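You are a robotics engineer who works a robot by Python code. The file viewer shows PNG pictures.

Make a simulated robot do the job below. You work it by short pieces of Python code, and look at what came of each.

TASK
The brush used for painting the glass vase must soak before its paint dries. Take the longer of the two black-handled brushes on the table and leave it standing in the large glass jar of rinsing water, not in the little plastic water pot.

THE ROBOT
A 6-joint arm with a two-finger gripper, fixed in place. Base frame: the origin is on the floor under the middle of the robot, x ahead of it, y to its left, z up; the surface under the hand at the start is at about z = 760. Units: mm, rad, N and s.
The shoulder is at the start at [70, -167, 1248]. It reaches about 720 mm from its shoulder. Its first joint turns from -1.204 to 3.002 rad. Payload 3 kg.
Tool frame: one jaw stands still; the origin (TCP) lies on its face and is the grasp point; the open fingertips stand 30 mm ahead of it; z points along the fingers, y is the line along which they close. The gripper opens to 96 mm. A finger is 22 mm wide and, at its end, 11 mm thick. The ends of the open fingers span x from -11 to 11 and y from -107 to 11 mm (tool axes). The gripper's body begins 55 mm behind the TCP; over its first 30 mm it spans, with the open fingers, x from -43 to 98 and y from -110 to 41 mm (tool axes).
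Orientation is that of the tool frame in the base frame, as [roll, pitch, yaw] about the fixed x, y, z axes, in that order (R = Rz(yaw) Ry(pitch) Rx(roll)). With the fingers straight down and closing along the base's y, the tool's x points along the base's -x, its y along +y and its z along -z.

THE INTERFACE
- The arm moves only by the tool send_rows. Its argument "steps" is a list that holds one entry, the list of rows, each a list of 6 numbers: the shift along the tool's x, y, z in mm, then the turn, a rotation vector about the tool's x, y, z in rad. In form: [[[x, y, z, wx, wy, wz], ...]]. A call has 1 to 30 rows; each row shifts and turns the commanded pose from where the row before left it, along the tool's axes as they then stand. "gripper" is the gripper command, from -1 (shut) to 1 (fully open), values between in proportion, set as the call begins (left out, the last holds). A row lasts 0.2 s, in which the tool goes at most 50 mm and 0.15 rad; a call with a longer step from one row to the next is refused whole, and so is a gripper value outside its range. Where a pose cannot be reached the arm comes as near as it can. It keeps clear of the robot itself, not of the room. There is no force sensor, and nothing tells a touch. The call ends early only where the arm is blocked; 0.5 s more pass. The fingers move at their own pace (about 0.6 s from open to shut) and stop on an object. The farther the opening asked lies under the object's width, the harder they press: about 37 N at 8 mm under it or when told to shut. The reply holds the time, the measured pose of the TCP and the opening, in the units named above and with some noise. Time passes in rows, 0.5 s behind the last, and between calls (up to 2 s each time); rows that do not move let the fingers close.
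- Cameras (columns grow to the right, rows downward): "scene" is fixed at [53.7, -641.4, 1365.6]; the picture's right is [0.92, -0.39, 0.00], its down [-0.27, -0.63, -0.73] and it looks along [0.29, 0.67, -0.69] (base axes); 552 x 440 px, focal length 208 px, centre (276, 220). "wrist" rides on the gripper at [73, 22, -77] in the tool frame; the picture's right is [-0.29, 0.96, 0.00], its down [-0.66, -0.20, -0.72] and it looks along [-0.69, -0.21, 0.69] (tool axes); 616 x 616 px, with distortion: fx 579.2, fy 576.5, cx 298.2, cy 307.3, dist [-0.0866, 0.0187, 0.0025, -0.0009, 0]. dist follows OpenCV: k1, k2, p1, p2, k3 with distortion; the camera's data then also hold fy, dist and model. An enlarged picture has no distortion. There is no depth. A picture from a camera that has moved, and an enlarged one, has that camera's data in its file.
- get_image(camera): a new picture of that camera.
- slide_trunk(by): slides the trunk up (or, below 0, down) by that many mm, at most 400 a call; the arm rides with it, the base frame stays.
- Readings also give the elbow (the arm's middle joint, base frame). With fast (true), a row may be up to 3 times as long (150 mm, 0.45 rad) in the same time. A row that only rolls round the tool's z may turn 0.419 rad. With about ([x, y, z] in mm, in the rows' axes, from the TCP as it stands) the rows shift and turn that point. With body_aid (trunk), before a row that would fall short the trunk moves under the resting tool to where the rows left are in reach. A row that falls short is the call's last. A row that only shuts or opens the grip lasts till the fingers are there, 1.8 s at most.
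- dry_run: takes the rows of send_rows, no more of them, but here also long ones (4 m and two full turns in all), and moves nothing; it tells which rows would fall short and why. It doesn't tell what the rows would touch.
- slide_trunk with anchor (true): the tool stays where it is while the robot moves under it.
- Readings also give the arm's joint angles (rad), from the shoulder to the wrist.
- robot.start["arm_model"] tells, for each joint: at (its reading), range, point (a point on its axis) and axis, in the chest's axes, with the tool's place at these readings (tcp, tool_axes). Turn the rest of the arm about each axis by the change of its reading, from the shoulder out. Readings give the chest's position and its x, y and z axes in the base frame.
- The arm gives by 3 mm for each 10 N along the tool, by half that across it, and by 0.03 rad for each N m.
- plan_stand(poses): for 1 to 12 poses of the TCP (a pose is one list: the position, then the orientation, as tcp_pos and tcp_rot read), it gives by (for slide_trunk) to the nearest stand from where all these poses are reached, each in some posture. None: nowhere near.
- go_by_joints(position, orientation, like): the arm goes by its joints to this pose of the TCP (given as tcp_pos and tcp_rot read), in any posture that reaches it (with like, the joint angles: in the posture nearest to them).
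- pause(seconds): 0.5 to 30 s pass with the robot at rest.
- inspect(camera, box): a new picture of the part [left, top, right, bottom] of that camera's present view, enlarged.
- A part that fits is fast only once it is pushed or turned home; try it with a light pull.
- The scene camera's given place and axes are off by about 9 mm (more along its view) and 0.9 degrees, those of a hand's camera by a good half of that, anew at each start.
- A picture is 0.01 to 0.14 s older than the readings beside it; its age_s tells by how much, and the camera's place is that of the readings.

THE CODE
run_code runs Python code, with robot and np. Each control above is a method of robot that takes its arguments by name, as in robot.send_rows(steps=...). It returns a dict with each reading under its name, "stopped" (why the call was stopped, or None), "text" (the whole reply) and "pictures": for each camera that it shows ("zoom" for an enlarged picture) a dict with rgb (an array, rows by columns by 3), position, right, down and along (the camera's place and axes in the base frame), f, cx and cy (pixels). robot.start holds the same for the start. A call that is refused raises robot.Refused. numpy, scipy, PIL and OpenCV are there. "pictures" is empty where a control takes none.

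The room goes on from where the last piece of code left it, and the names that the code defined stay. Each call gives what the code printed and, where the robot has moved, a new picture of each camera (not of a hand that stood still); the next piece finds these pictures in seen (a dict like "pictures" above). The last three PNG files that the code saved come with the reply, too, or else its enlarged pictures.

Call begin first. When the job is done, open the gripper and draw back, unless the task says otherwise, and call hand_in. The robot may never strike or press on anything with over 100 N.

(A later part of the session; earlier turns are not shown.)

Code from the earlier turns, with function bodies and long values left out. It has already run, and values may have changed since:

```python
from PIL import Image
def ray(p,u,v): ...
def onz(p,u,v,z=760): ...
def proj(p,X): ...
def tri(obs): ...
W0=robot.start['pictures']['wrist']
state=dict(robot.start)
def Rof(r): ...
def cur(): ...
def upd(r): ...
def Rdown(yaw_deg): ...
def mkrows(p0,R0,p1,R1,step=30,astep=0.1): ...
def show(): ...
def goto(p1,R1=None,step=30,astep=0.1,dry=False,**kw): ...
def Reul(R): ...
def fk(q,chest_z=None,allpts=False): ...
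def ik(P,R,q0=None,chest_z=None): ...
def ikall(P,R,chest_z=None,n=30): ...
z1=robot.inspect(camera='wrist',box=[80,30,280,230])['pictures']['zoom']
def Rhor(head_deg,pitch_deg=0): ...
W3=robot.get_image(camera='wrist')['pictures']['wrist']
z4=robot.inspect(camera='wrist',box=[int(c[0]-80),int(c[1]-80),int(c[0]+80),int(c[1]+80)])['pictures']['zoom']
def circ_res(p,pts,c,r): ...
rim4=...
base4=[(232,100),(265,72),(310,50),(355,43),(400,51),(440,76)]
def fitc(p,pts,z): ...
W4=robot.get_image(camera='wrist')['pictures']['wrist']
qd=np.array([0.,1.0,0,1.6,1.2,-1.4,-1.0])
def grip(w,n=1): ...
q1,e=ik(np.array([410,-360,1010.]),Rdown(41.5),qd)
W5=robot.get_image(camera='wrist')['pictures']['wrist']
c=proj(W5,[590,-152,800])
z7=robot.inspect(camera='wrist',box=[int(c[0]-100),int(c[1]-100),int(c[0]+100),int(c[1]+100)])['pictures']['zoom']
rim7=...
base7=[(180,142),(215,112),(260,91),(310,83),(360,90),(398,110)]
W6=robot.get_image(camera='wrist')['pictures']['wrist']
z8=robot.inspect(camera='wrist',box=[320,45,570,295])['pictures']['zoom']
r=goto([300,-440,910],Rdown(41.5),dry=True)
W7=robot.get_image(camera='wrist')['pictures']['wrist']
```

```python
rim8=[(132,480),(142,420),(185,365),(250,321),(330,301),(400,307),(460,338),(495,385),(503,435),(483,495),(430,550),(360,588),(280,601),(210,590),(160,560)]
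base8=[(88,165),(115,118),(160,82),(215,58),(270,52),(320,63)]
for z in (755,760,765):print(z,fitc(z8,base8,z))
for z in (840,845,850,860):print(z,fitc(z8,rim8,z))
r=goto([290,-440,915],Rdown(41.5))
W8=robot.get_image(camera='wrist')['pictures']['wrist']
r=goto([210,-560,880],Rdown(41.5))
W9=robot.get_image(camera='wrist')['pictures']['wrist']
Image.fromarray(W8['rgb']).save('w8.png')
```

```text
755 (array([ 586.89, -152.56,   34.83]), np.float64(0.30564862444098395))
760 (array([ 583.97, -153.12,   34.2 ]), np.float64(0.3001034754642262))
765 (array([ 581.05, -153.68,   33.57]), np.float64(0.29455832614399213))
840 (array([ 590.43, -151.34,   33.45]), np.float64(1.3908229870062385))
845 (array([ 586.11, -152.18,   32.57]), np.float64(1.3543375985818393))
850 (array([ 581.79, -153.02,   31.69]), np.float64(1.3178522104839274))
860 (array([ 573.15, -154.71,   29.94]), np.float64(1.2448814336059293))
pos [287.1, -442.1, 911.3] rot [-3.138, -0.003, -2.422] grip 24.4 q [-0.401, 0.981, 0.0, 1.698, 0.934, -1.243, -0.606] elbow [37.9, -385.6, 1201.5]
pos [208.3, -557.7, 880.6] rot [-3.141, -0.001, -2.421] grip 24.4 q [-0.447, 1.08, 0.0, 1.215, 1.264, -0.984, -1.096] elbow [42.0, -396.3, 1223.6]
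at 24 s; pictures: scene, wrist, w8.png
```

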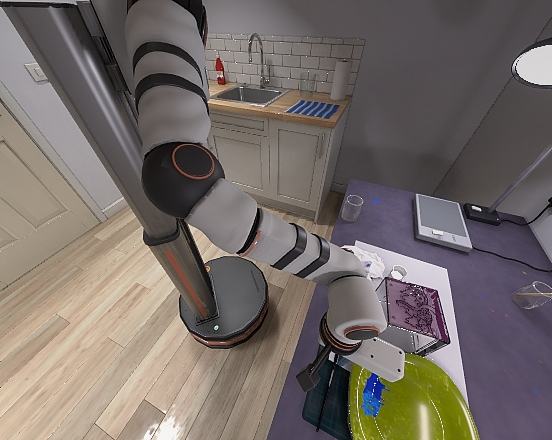

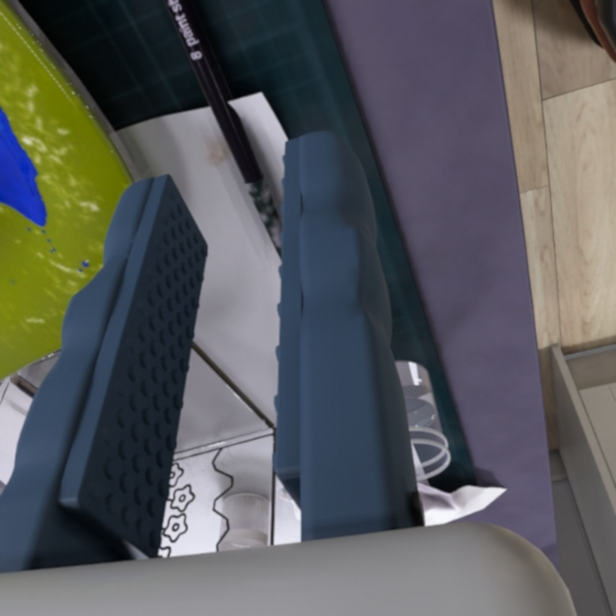

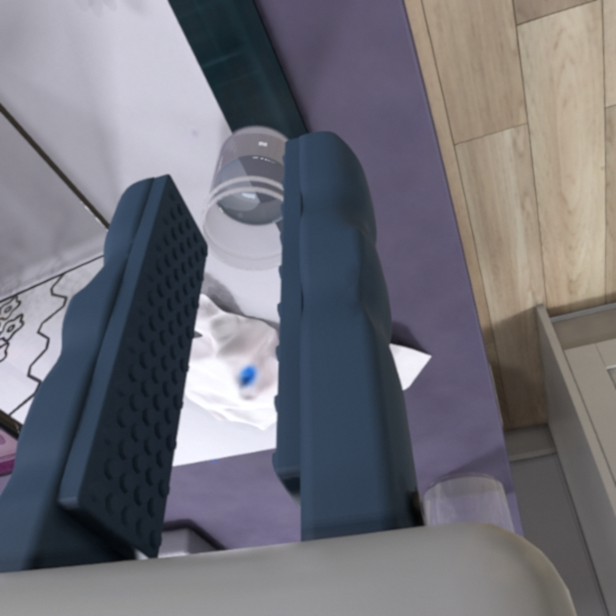

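```python
z9=robot.inspect(camera='wrist',box=[100,0,360,260])['pictures']['zoom']
r=upd(robot.slide_trunk(by=-40));show()
goto([160,-615,840],Rdown(41.5),dry=True)
r=goto([160,-615,840],Rdown(41.5),step=20)
robot.pause(seconds=0.5)
W10=robot.get_image(camera='wrist')['pictures']['wrist']
z10=robot.inspect(camera='wrist',box=[130,120,390,380])['pictures']['zoom']
```

```text
pos [208.8, -558.5, 841.3] rot [-3.141, -0.001, -2.421] grip 24.4 q [-0.438, 1.072, 0.0, 1.208, 1.255, -0.988, -1.1] elbow [42.2, -398.6, 1182.2]
every row is in reach
pos [161.0, -615.3, 837.7] rot [3.14, 0.001, -2.412] grip 24.4 q [-0.157, 1.012, 0.0, 0.702, 1.312, -1.045, -1.573] elbow [74.8, -390.1, 1169.2]
at 27 s; pictures: scene, wrist, 055_zoom.png, 061_zoom.png
```

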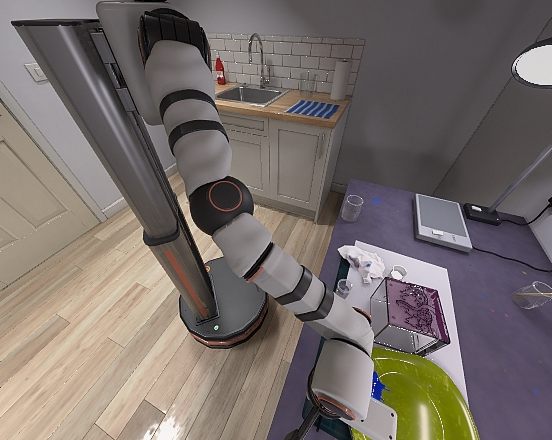

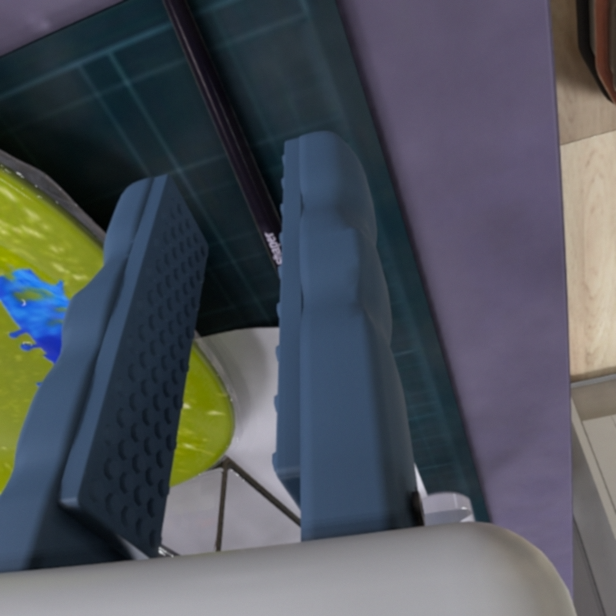

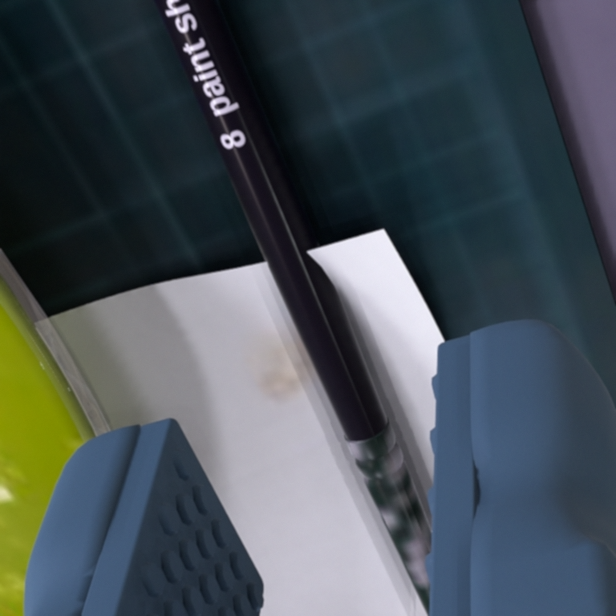

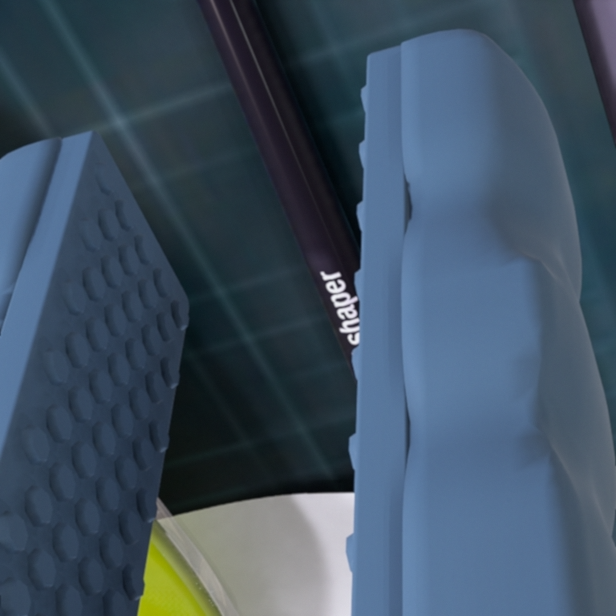

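```python
p,R=cur()
print('cam in tool',R.T@(z10['position']-p))
for nm,uv,X in [('mov+',(92,132),(11,-24.4,30)),('mov-',(189,305),(-11,-24.4,30)),('fix+',(367,55),(11,0,30))]:
    o,d=ray(z10,*uv);o=R.T@(o-p);d=R.T@d
    print(nm,o+d*(30-o[2])/d[2],'y-known',o+d*(X[1]-o[1])/d[1],proj(z10,p+R@np.array(X)))
print('paper corner',tri([(z9,384,230),(z1,262,295)]),onz(z9,384,230,763))
print('8',tri([(z9,232,140),(z1,268,367)]))
print('ferrule',tri([(z9,366,434),(z1,374,256)]))
print('r',tri([(z10,330,273),(z1,216,419)]))
print('h',tri([(z10,348,325),(z9,172,3)]))
for z in (762,767,772):
    print(z,onz(z9,285,260,z),onz(z9,366,434,z),onz(z10,222,0,z),onz(z10,300,170,z))
print('width',np.linalg.norm(onz(z9,268,265,767)-onz(z9,305,255,767)),np.linalg.norm(onz(z10,270,170,767)-onz(z10,316,156,767)))
# paper far corner and blue spot from multiple views
print('paper2',tri([(W0,485,78),(W3,322,100),(W6,161,69)]))
print('blue',tri([(W0,347,73),(W3,212,9),(W4,383,17),(W5,198,66),(W7,114,101),(W8,247,376)]))
print('tissue corner',tri([(W5,399,61),(W7,348,93),(W8,431,356),(W9,505,489),(W3,356,3)]))
```

```text
cam in tool [ 73.36  24.07 -77.84]
mov+ [ 14.34 -24.08  30.  ] y-known [ 13.95 -24.4   30.71] [104.79 161.72]
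mov- [ -7.77 -23.93  30.  ] y-known [ -8.56 -24.4   31.05] [197.09 328.25]
fix+ [14.33  2.92 30.  ] y-known [ 6.2  -0.   44.86] [347.89  95.01]
paper corner (array([ 225.47, -562.  ,  770.68]), [np.float64(0.8532017601919911), np.float64(0.8532017601919738)]) [ 229.68 -561.56  763.  ]
8 (array([ 222.05, -586.56,  770.51]), [np.float64(0.838821014641135), np.float64(0.8388210146409879)])
ferrule (array([ 261.22, -551.48,  769.16]), [np.float64(0.6811344977915575), np.float64(0.6811344977915481)])
r (array([ 201.02, -604.95,  769.72]), [np.float64(0.7635400658256949), np.float64(0.7635400658256812)])
h (array([ 208.66, -599.68,  770.53]), [np.float64(0.07210235132921403), np.float64(0.07210235132936701)])
762 [ 241.21 -574.    762.  ] [ 266.39 -550.6   762.  ] [ 173.49 -631.74  762.  ] [ 192.68 -613.87  762.  ]
767 [ 238.6  -574.35  767.  ] [ 263.15 -551.54  767.  ] [ 170.78 -632.22  767.  ] [ 189.35 -614.93  767.  ]
772 [ 236.   -574.71  772.  ] [ 259.9  -552.49  772.  ] [ 168.07 -632.69  772.  ] [ 186.01 -615.99  772.  ]
width 6.1294843230306935 6.522826502501524
paper2 (array([ 527.39, -270.83,  760.34]), [np.float64(1.326205924777329), np.float64(0.9415563807558164), np.float64(0.40000913465608534)])
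blue (array([ 481.95, -385.97,  778.76]), [np.float64(2.439516463859127), np.float64(1.9210350675819736), np.float64(1.482236092295268), np.float64(0.6825089924612542), np.float64(2.068144175240967), np.float64(1.2050396177738754)])
tissue corner (array([ 439.17, -283.  ,  763.23]), [np.float64(0.29858802206804264), np.float64(1.4139359298641638), np.float64(1.4833585327808714), np.float64(2.1508120030081206), np.float64(1.4022789421436652)])
at 27 s; pictures: none, as the robot has not moved
```

```python
def refresh():
    return upd(robot.pause(seconds=0.5))
refresh();show()
p,R=cur()
Wt=robot.get_image(camera='wrist');print(Wt.keys())
print('cam in tool',R.T@(Wt['pictures']['wrist']['position']-p))
h=np.array([np.cos(np.radians(41.1)),np.sin(np.radians(41.1)),0]);l=np.array([-h[1],h[0],0])
G=np.array([193.0,-611.5,767])
for z in (770,780,790):
    print(z,[np.round([(onz(pp,u,v,z)-G)@h,(onz(pp,u,v,z)-G)@l],1) for pp,u,v in [(W10,0,150),(W10,50,178),(W10,103,232),(z10,165,505),(z9,0,250),(z9,40,325),(z9,105,425)]])
for pp,u,v in [(z9,285,260),(z9,366,434),(z10,222,0),(z10,293,163),(z1,521,101),(z1,80,554)]:
    X=onz(pp,u,v,767.5)-G;print(X@h,X@l)
Rg=Rdown(41.1)
P=G+l*7.5;P[2]=825
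goto(P,Rg,step=15)
r=upd(robot.slide_trunk(by=-45,anchor=True));show()
refresh();show()
W11=robot.get_image(camera='wrist')['pictures']['wrist']
```

```text
pos [161.0, -615.5, 837.9] rot [3.14, 0.001, -2.414] grip 24.4 q [-0.157, 1.012, 0.0, 0.702, 1.312, -1.045, -1.573] elbow [75.5, -390.3, 1167.8]
dict_keys(['stopped', 'text', 'taken', 'pictures'])
cam in tool [ 73.2   24.   -77.74]
770 [array([-42.3, -65.5]), array([-29.3, -56.9]), array([ -6. , -52.1]), array([ 48.7, -42.6]), array([ 43.3, -41.9]), array([ 56.2, -42.6]), array([ 75.9, -41.7])]
780 [array([-46.2, -58.1]), array([-34.2, -50.1]), array([-12.5, -45.7]), array([ 38.4, -36.8]), array([ 39.7, -36.9]), array([ 51.9, -37.5]), array([ 70.5, -36.6])]
790 [array([-50.2, -50.8]), array([-39.1, -43.4]), array([-19. , -39.3]), array([ 28.2, -31. ]), array([ 36.1, -31.8]), array([ 47.6, -32.4]), array([ 65.1, -31.6])]
58.56230540648542 -1.8400075899098567
91.9659835580305 -0.7909846909118099
-30.599085466645278 -0.8609544857659769
-6.617970874638433 -0.5563801802138955
156.2424140536574 1.9527013147805734
-69.94273707854849 0.3709126103211211
pos [187.5, -606.4, 824.7] rot [3.139, 0.002, -2.42] grip 24.4 q [0.122, 0.916, 0.0, 0.49, 1.108, -1.075, -1.639] elbow [119.1, -374.7, 1151.0]
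pos [187.4, -604.9, 826.3] rot [3.139, 0.002, -2.422] grip 24.4 q [-0.428, 1.178, 0.0, 1.031, 1.468, -1.007, -1.314] elbow [55.4, -410.5, 1157.8]
pos [187.3, -604.9, 826.1] rot [3.139, 0.002, -2.422] grip 24.4 q [-0.424, 1.176, 0.0, 1.03, 1.466, -1.007, -1.316] elbow [50.3, -411.2, 1158.6]
at 30 s; pictures: scene, wrist
```

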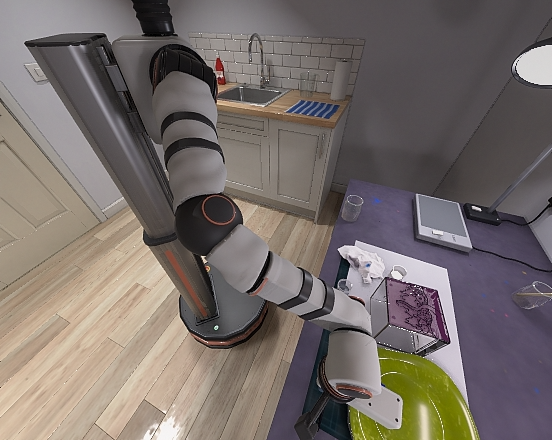

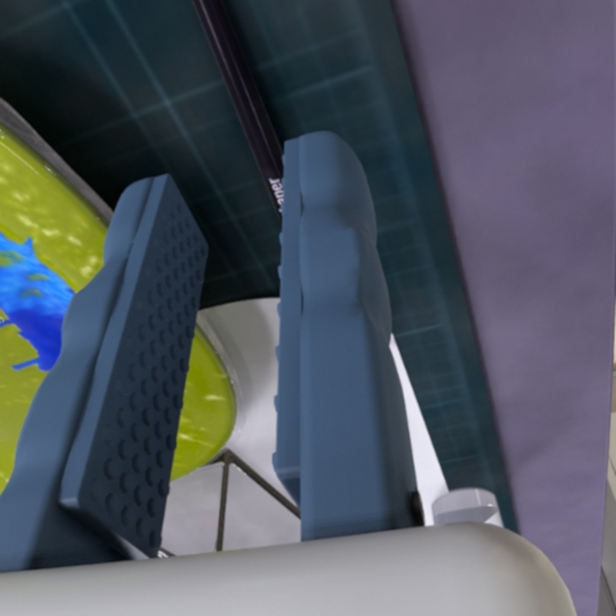

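```python
Cs=np.c_[W0['right'],W0['down'],W0['along']]
Rct=Rof(robot.start['tcp_rot']).T@Cs
u_,_,vt_=np.linalg.svd(Rct);Rct=u_@vt_
print(np.round(Rct.T,4).tolist())
def toolof(pic):
    C=np.c_[pic['right'],pic['down'],pic['along']];R=C@Rct.T
    return pic['position']-R@np.array([73,22,-77.]),R
def tpt(pic,u,v,zt):
    p,R=toolof(pic);o,d=ray(pic,u,v);o=R.T@(o-p);d=R.T@d
    return o+d*(zt-o[2])/d[2]
print([tpt(z10,*uv,30) for uv in [(92,132),(189,305),(367,55)]])
pt,Rt=toolof(W11);print(pt)
for uv in [(207,0),(243,90),(270,160)]:
    print(Rt.T@(onz(W11,*uv,767.5)-pt))
grip(20)
def move_tool(d,n=1,**kw):
    r=upd(robot.send_rows(steps=[[[float(x)/n for x in d]+[0]*(6-len(d))]*n],**kw))
    if r['stopped']:print('STOPPED',r['text'])
    show();return r
move_tool([0,0,20],3)
refresh();show()
W12=robot.get_image(camera='wrist')['pictures']['wrist']
z12=robot.inspect(camera='wrist',box=[150,60,350,260])['pictures']['zoom']
```

```text
[[-0.2937, 0.9559, -0.0024], [-0.6596, -0.2045, -0.7233], [-0.6919, -0.2108, 0.6905]]
[array([ 14.31, -25.42,  30.  ]), array([ -7.62, -25.23,  30.  ]), array([14.33,  1.34, 30.  ])]
[ 187.11 -604.3   825.11]
[38.16 -9.29 57.55]
[15.85 -9.27 57.59]
[-4.94 -9.47 57.62]
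grip 20.2
pos [187.2, -604.0, 804.9] rot [3.135, 0.003, -2.423] grip 20.2 q [-0.236, 1.054, 0.0, 0.881, 1.316, -1.065, -1.405] elbow [65.4, -394.7, 1130.4]
pos [187.3, -604.3, 805.3] rot [3.137, 0.003, -2.423] grip 20.2 q [-0.239, 1.056, 0.0, 0.885, 1.316, -1.063, -1.403] elbow [65.4, -394.7, 1130.4]
at 32 s; pictures: scene, wrist, 074_zoom.png
```

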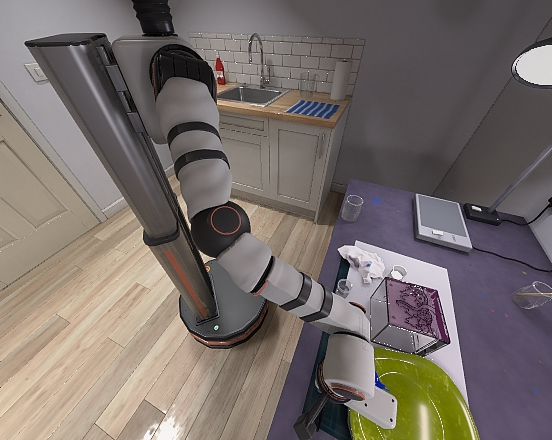

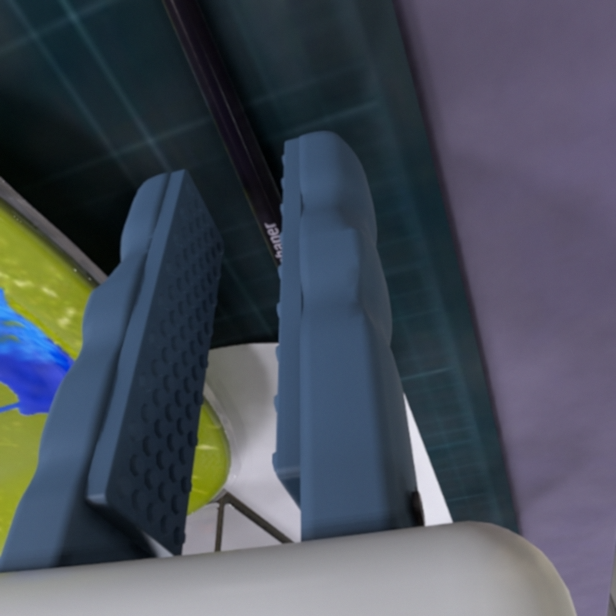

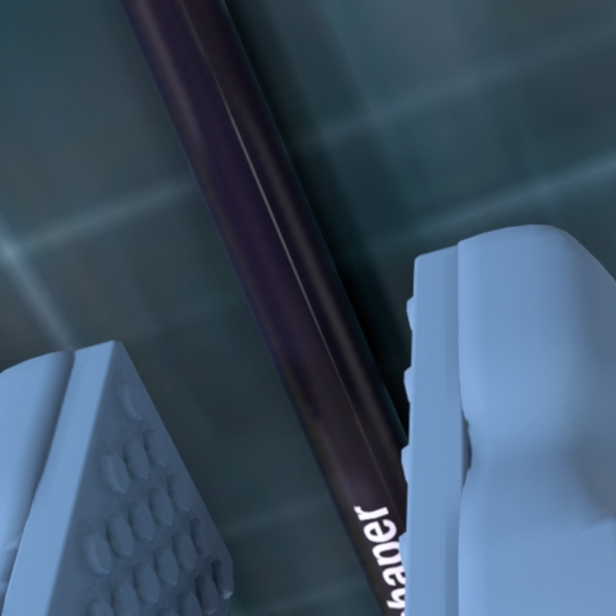

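```python
print('r',tri([(z10,321,273),(z12,355,508)]),tri([(z10,321,273),(z12,355,508),(z1,215,417)]))
pt,Rt=toolof(W12);print(pt,Reul(Rt))
for uv in [(122,0),(228,0),(230,250),(330,220),(310,430),(405,400)]:
    print(Rt.T@(onz(z12,*uv,767)-pt))
print([tpt(z12,*uv,30) for uv in [(118,341),(233,565),(415,257)]])
X=onz(z12,12,252,763);print(X,proj(W11,X),proj(W10,X),proj(z10,X),proj(z9,X))
move_tool([0,-2.5,5],2)
refresh();show()
z13=robot.inspect(camera='wrist',box=[150,60,350,260])['pictures']['zoom']
print(toolof(z13)[0])
```

```text
r (array([ 171.61, -617.44,  809.51]), [np.float64(0.026888120324311676), np.float64(0.026888120324303134)]) (array([ 201.36, -605.93,  769.01]), [np.float64(1.2444756113550766), np.float64(1.0768163085311186), np.float64(2.1686765062390663)])
[ 186.73 -604.54  805.5 ] [3.1409322781684006, 0.0015621232552844866, -2.4210152187151923]
[ 33.52 -12.95  38.44]
[31.45 -6.23 38.45]
[ 14.34 -13.16  38.47]
[14.43 -5.24 38.47]
[ -2.55 -13.17  38.5 ]
[-2.08 -4.91 38.5 ]
[array([ 14.31, -21.02,  30.  ]), array([ -7.47, -21.11,  30.  ]), array([14.38,  1.4 , 30.  ])]
[ 193.98 -638.61  763.  ] [164.78  99.9 ] [179.21 167.77] [119.49 116.2 ] [-104.26 -283.62]
pos [188.6, -607.8, 800.1] rot [3.137, 0.003, -2.423] grip 20.2 q [-0.141, 1.014, 0.0, 0.789, 1.26, -1.086, -1.463] elbow [77.3, -392.3, 1119.7]
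pos [188.6, -607.8, 800.3] rot [3.137, 0.003, -2.423] grip 20.2 q [-0.143, 1.016, 0.0, 0.792, 1.258, -1.084, -1.461] elbow [77.3, -392.3, 1119.7]
[ 187.   -606.01  800.46]
at 34 s; pictures: scene, wrist, 078_zoom.png
```

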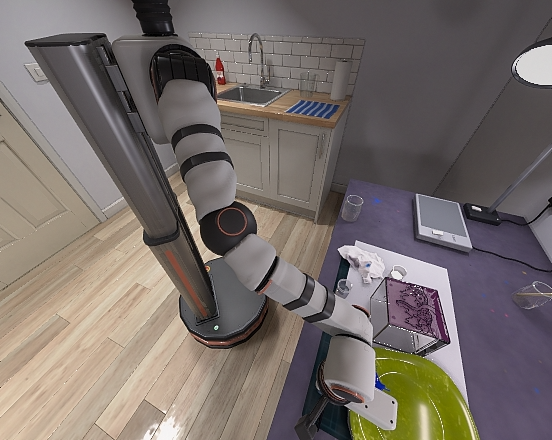

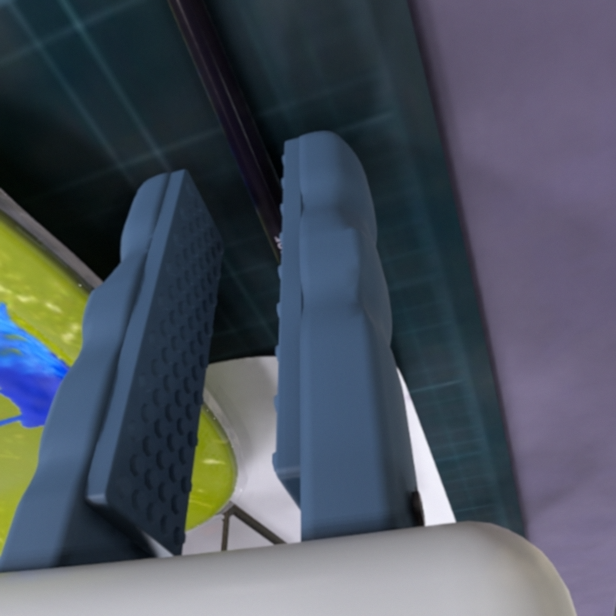

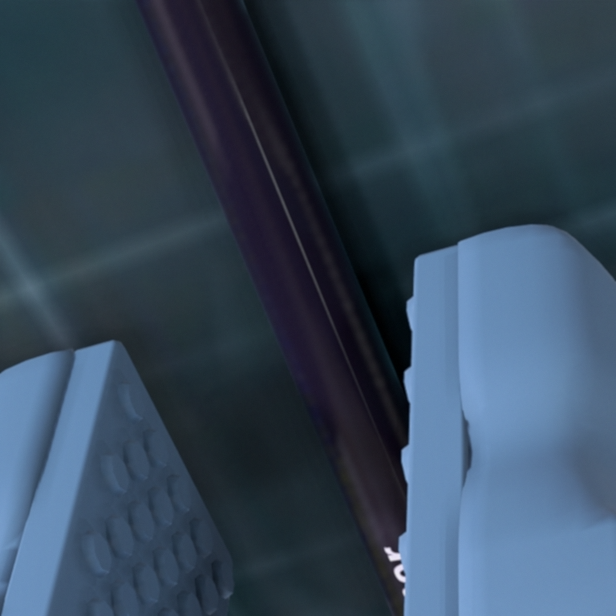

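```python
print(tri([(z10,114,124),(z12,12,252),(z13,28,292),(W11,164,101)]))
def zoomw(box): return robot.inspect(camera='wrist',box=box)['pictures']['zoom']
zs=[z13]
for d in (3,1.5,1.5):
    move_tool([0,0,d],1);refresh()
    z=zoomw([150,60,350,260]);zs.append(z);print(state['tcp_pos'],toolof(z)[0])
```

```text
(array([ 193.87, -638.6 ,  763.8 ]), [np.float64(0.9320774083035717), np.float64(0.3404291703653826), np.float64(0.7410248985213744), np.float64(0.10811672345169474)])
pos [188.7, -605.6, 795.8] rot [3.137, 0.003, -2.421] grip 20.2 q [-0.105, 0.997, 0.0, 0.752, 1.236, -1.087, -1.485] elbow [84.5, -388.6, 1118.0]
[188.6, -605.6, 795.9] [ 188.23 -606.83  797.65]
pos [189.3, -606.2, 795.4] rot [3.137, 0.003, -2.423] grip 20.2 q [-0.072, 0.986, 0.0, 0.717, 1.218, -1.091, -1.508] elbow [85.6, -387.2, 1114.9]
[189.2, -606.2, 795.5] [ 187.11 -606.98  796.18]
pos [189.7, -606.3, 795.1] rot [3.141, 0.003, -2.423] grip 20.2 q [-0.065, 0.984, 0.0, 0.71, 1.213, -1.093, -1.511] elbow [85.7, -384.0, 1115.0]
[189.5, -606.2, 795.0] [ 187.33 -606.98  795.68]
at 37 s; pictures: scene, wrist, 082_zoom.png, 085_zoom.png, 088_zoom.png
```

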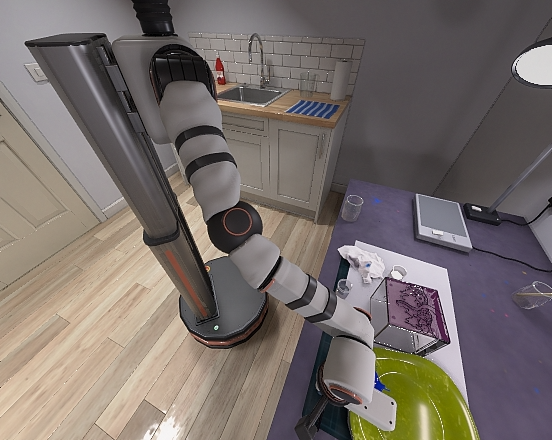

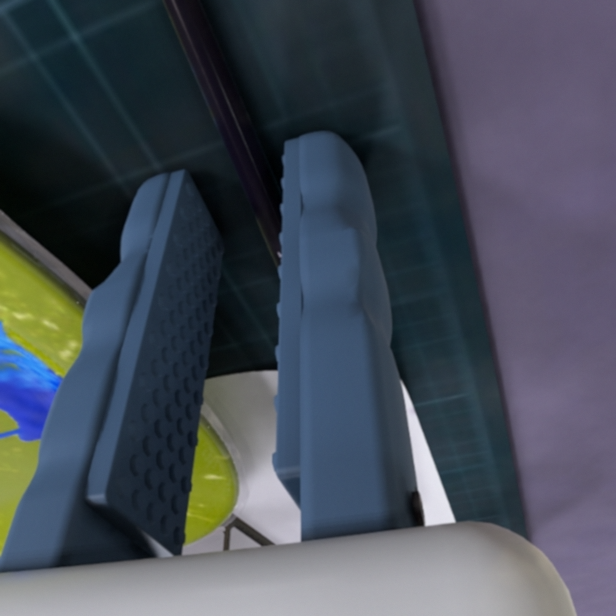

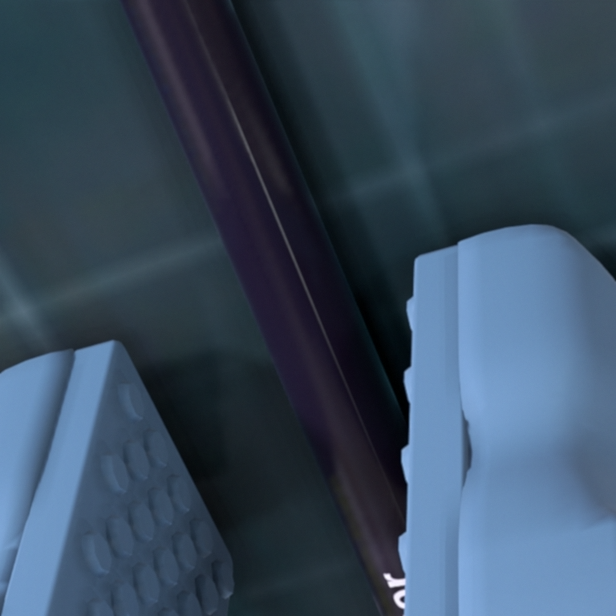

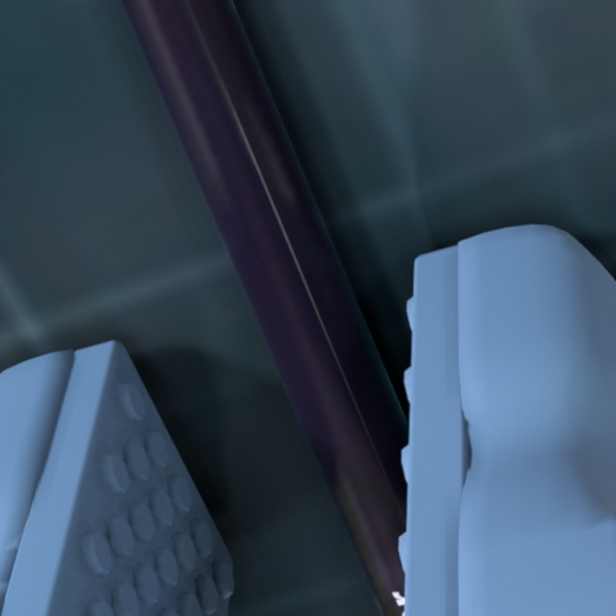

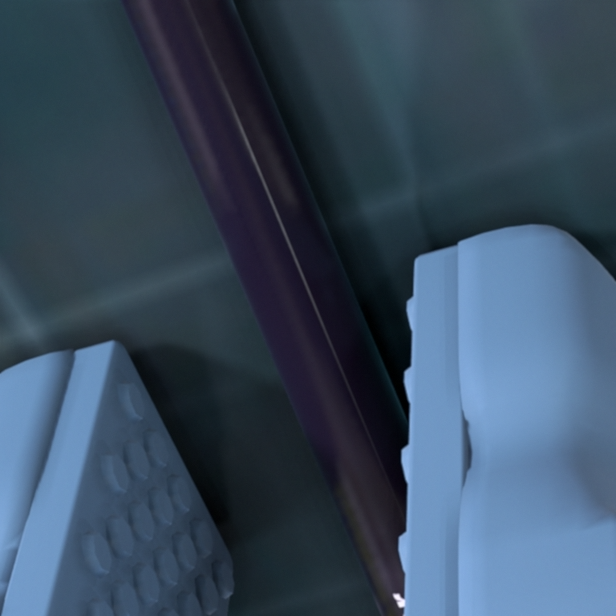

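```python
r=upd(robot.send_rows(steps=[[[0,0,-2.5,0,0,0],[0,-2.5,0,0,0,0],[0,0,0,0,0,0],[0,0,1.4,0,0,0]]]));show()
z=zoomw([150,60,350,260]);print(toolof(z)[0])
grip(12,2)
z=zoomw([150,60,350,260])
grip(0,3)
z=zoomw([150,60,350,260]);show()
```

```text
pos [191.4, -609.7, 796.6] rot [3.139, 0.003, -2.425] grip 20.2 q [-0.033, 0.979, 0.0, 0.684, 1.197, -1.101, -1.525] elbow [90.4, -385.9, 1116.8]
[ 189.97 -608.64  798.23]
grip 12.5
grip 6.5
pos [191.1, -608.4, 795.4] rot [-3.139, -0.004, -2.421] grip 6.5 q [-0.061, 0.984, 0.0, 0.716, 1.201, -1.094, -1.501] elbow [88.5, -385.2, 1116.3]
at 40 s; pictures: scene, wrist, 091_zoom.png, 093_zoom.png, 095_zoom.png
```

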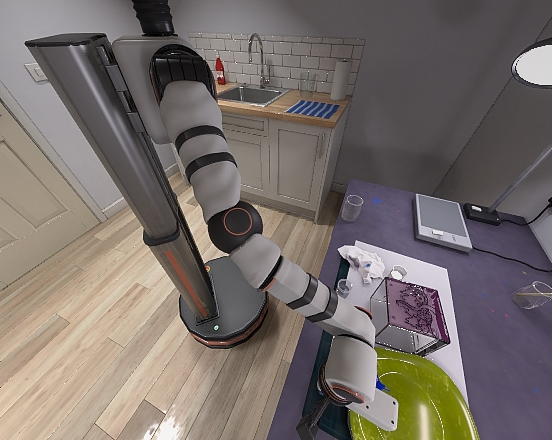

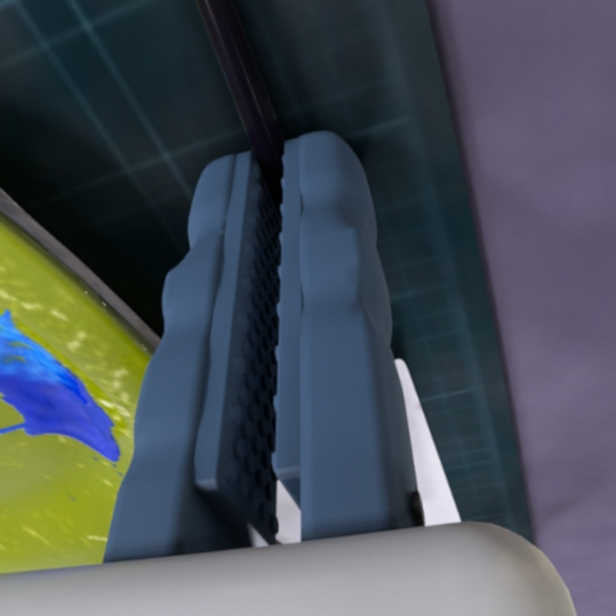

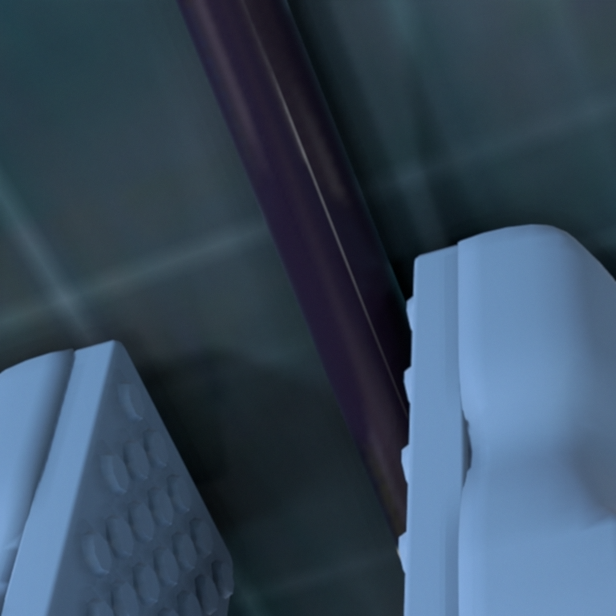

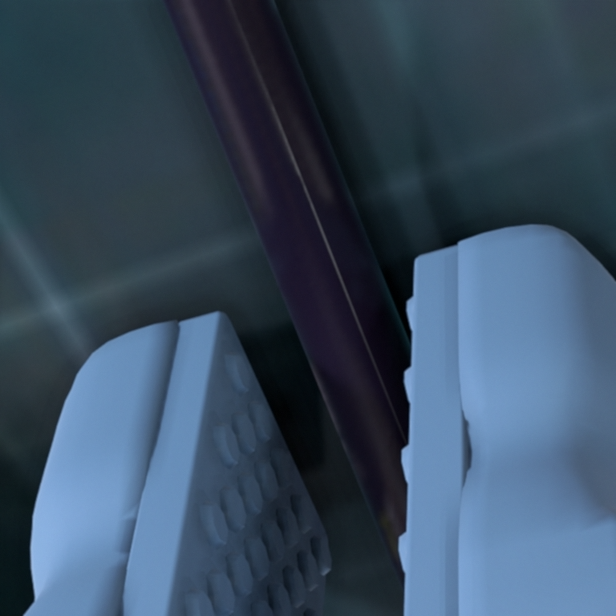

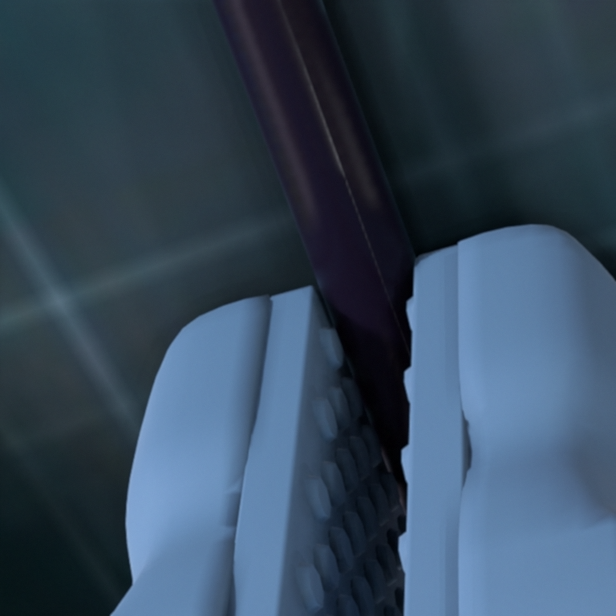

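```python
def tpy(pic,u,v,yt):
    p,R=toolof(pic);o,d=ray(pic,u,v);o=R.T@(o-p);d=R.T@d
    return o+d*(yt-o[1])/d[1]
a,b=tpt(z,313,286,30),tpt(z,415,257,30);print(a,b)
ym=(a[1]+b[1])/2
for uv in [(269,0),(365,262)]:print(tpy(z,*uv,ym))
zg=z
move_tool([0,0,-8],3);refresh();show()
z=zoomw([150,60,350,260])
```

```text
[14.34 -6.1  30.  ] [14.38  1.41 30.  ]
[32.74 -2.35 32.73]
[14.23 -2.35 31.49]
pos [190.1, -608.0, 804.2] rot [-3.139, -0.004, -2.419] grip 6.5 q [-0.145, 1.021, 0.0, 0.801, 1.253, -1.089, -1.45] elbow [76.7, -390.1, 1123.3]
pos [190.2, -608.1, 804.2] rot [-3.139, -0.004, -2.419] grip 6.5 q [-0.143, 1.021, 0.0, 0.799, 1.253, -1.089, -1.45] elbow [76.7, -390.1, 1123.3]
at 41 s; pictures: scene, wrist, 099_zoom.png
```

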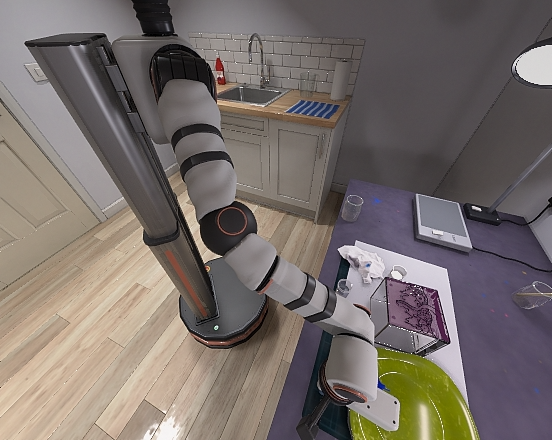

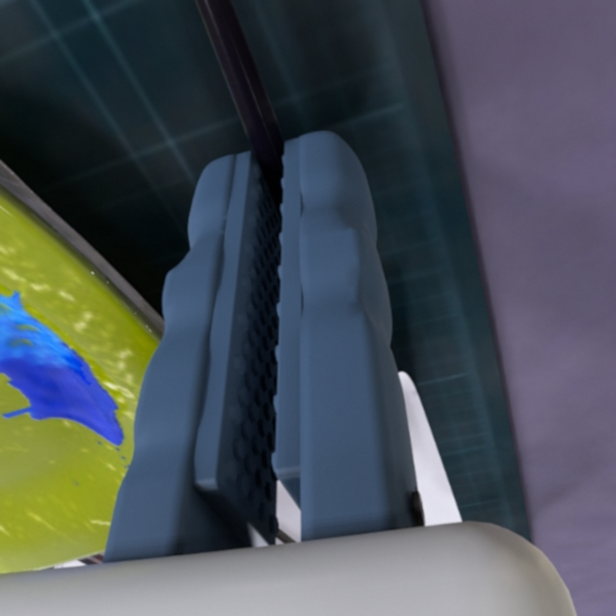

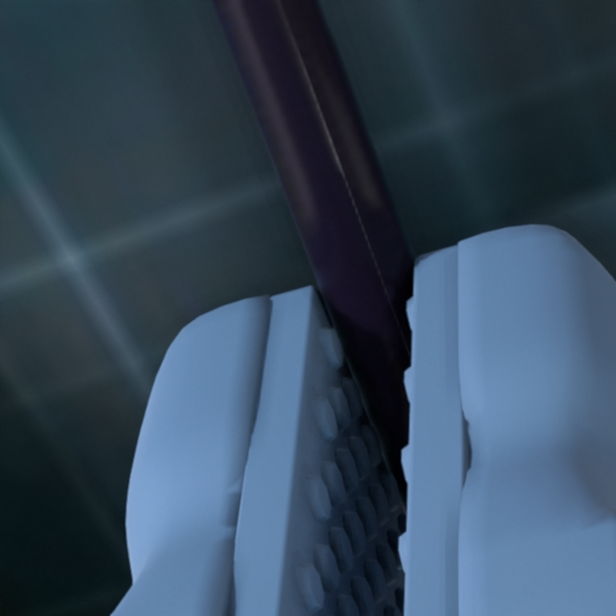

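```python
move_tool([0,0,8],4);refresh();show()
grip(15,2)
move_tool([0,1.0,0],1)
zs=[zoomw([150,60,350,260])];print(toolof(zs[-1])[0])
for d in (2,2):
    move_tool([0,0,d],1);refresh()
    z=zoomw([150,60,350,260]);zs.append(z);print(state['tcp_pos'],toolof(z)[0])
```

```text
pos [190.2, -610.4, 796.7] rot [-3.141, -0.002, -2.419] grip 6.5 q [-0.045, 0.981, 0.0, 0.696, 1.197, -1.098, -1.517] elbow [89.3, -385.0, 1118.6]
pos [190.2, -610.3, 796.7] rot [-3.139, -0.002, -2.419] grip 6.5 q [-0.045, 0.981, 0.0, 0.696, 1.197, -1.096, -1.517] elbow [89.3, -385.0, 1118.6]
grip 14.9
pos [189.5, -609.1, 795.8] rot [3.14, -0.001, -2.421] grip 14.9 q [-0.056, 0.983, 0.0, 0.707, 1.204, -1.094, -1.511] elbow [89.2, -385.0, 1117.2]
[ 187.78 -607.98  796.64]
pos [189.1, -608.9, 793.7] rot [3.14, -0.001, -2.421] grip 14.9 q [-0.038, 0.976, 0.0, 0.684, 1.194, -1.094, -1.524] elbow [94.3, -385.5, 1116.5]
[189.2, -608.7, 793.6] [ 189.02 -608.43  795.59]
pos [189.5, -610.1, 793.6] rot [3.14, 0.001, -2.423] grip 14.9 q [-0.01, 0.967, 0.0, 0.656, 1.18, -1.096, -1.541] elbow [96.1, -383.7, 1107.9]
[189.6, -610.1, 793.6] [ 188.88 -609.11  793.01]
at 46 s; pictures: scene, wrist, 105_zoom.png, 108_zoom.png, 111_zoom.png
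```

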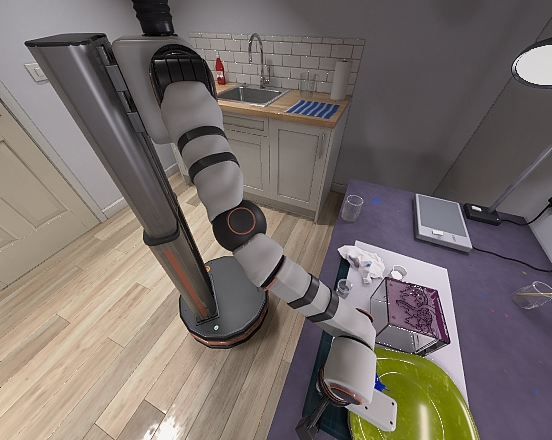

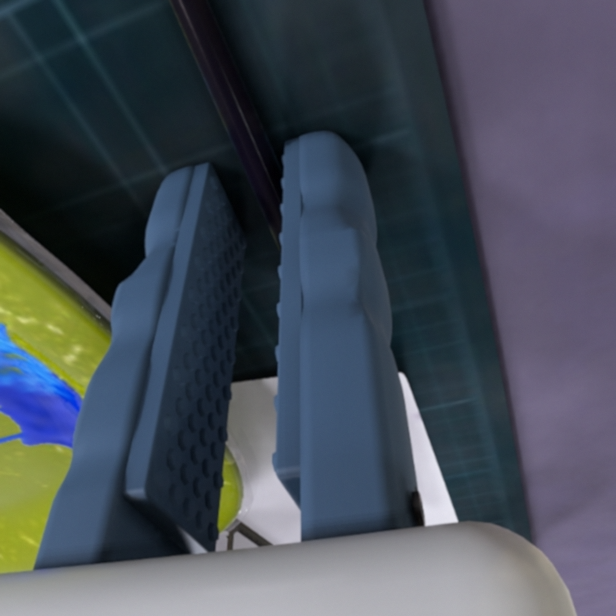

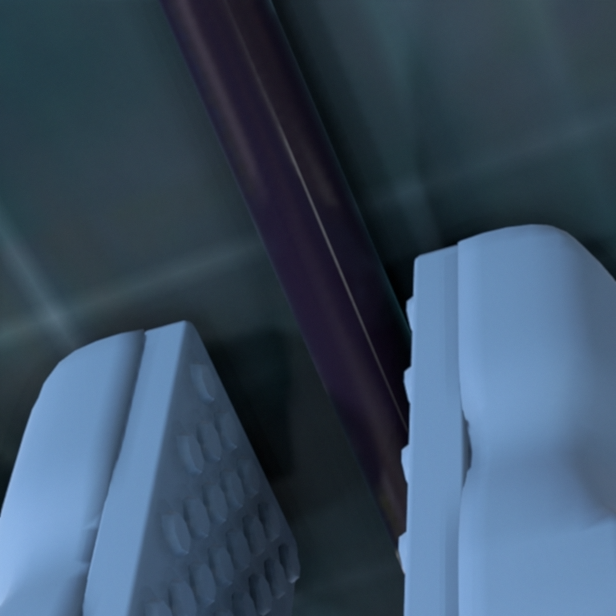

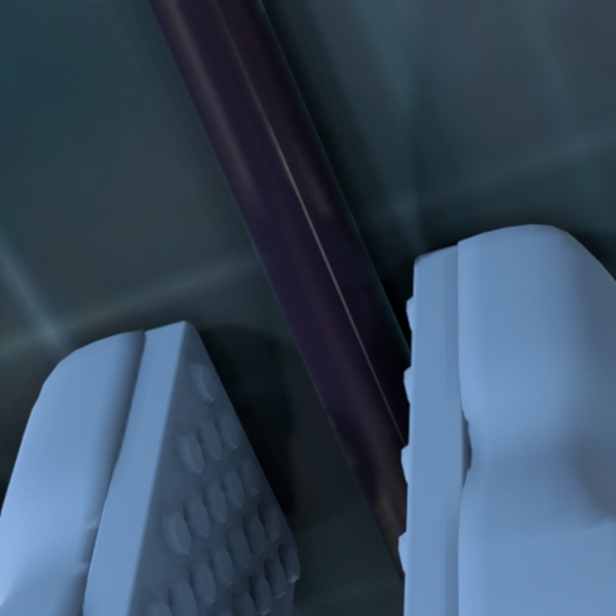

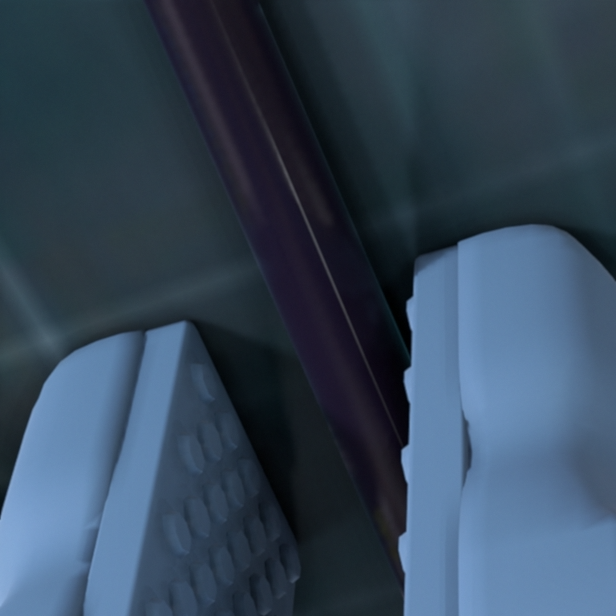

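```python
move_tool([0,0,-0.7],1)
grip(9,2);grip(0,3)
z=zoomw([150,60,350,260]);show()
for uv in [(269,0)]:pass
move_tool([0,0,-12],3);refresh();show()
z=zoomw([150,60,350,260])
```

```text
pos [189.2, -607.9, 793.3] rot [-3.141, -0.001, -2.421] grip 14.9 q [-0.042, 0.972, 0.0, 0.689, 1.19, -1.091, -1.52] elbow [91.8, -386.2, 1113.1]
grip 7.7
grip 7.2
pos [189.1, -607.7, 793.3] rot [-3.141, 0.001, -2.421] grip 7.2 q [-0.042, 0.974, 0.0, 0.688, 1.196, -1.089, -1.524] elbow [91.8, -386.2, 1113.1]
pos [189.6, -608.3, 804.9] rot [-3.141, 0.001, -2.423] grip 7.2 q [-0.166, 1.031, 0.0, 0.82, 1.272, -1.086, -1.44] elbow [75.9, -392.3, 1121.6]
pos [189.8, -608.2, 804.9] rot [3.14, 0.001, -2.421] grip 7.2 q [-0.164, 1.031, 0.0, 0.819, 1.272, -1.086, -1.443] elbow [75.9, -392.3, 1121.6]
at 50 s; pictures: scene, wrist, 116_zoom.png, 119_zoom.png
```

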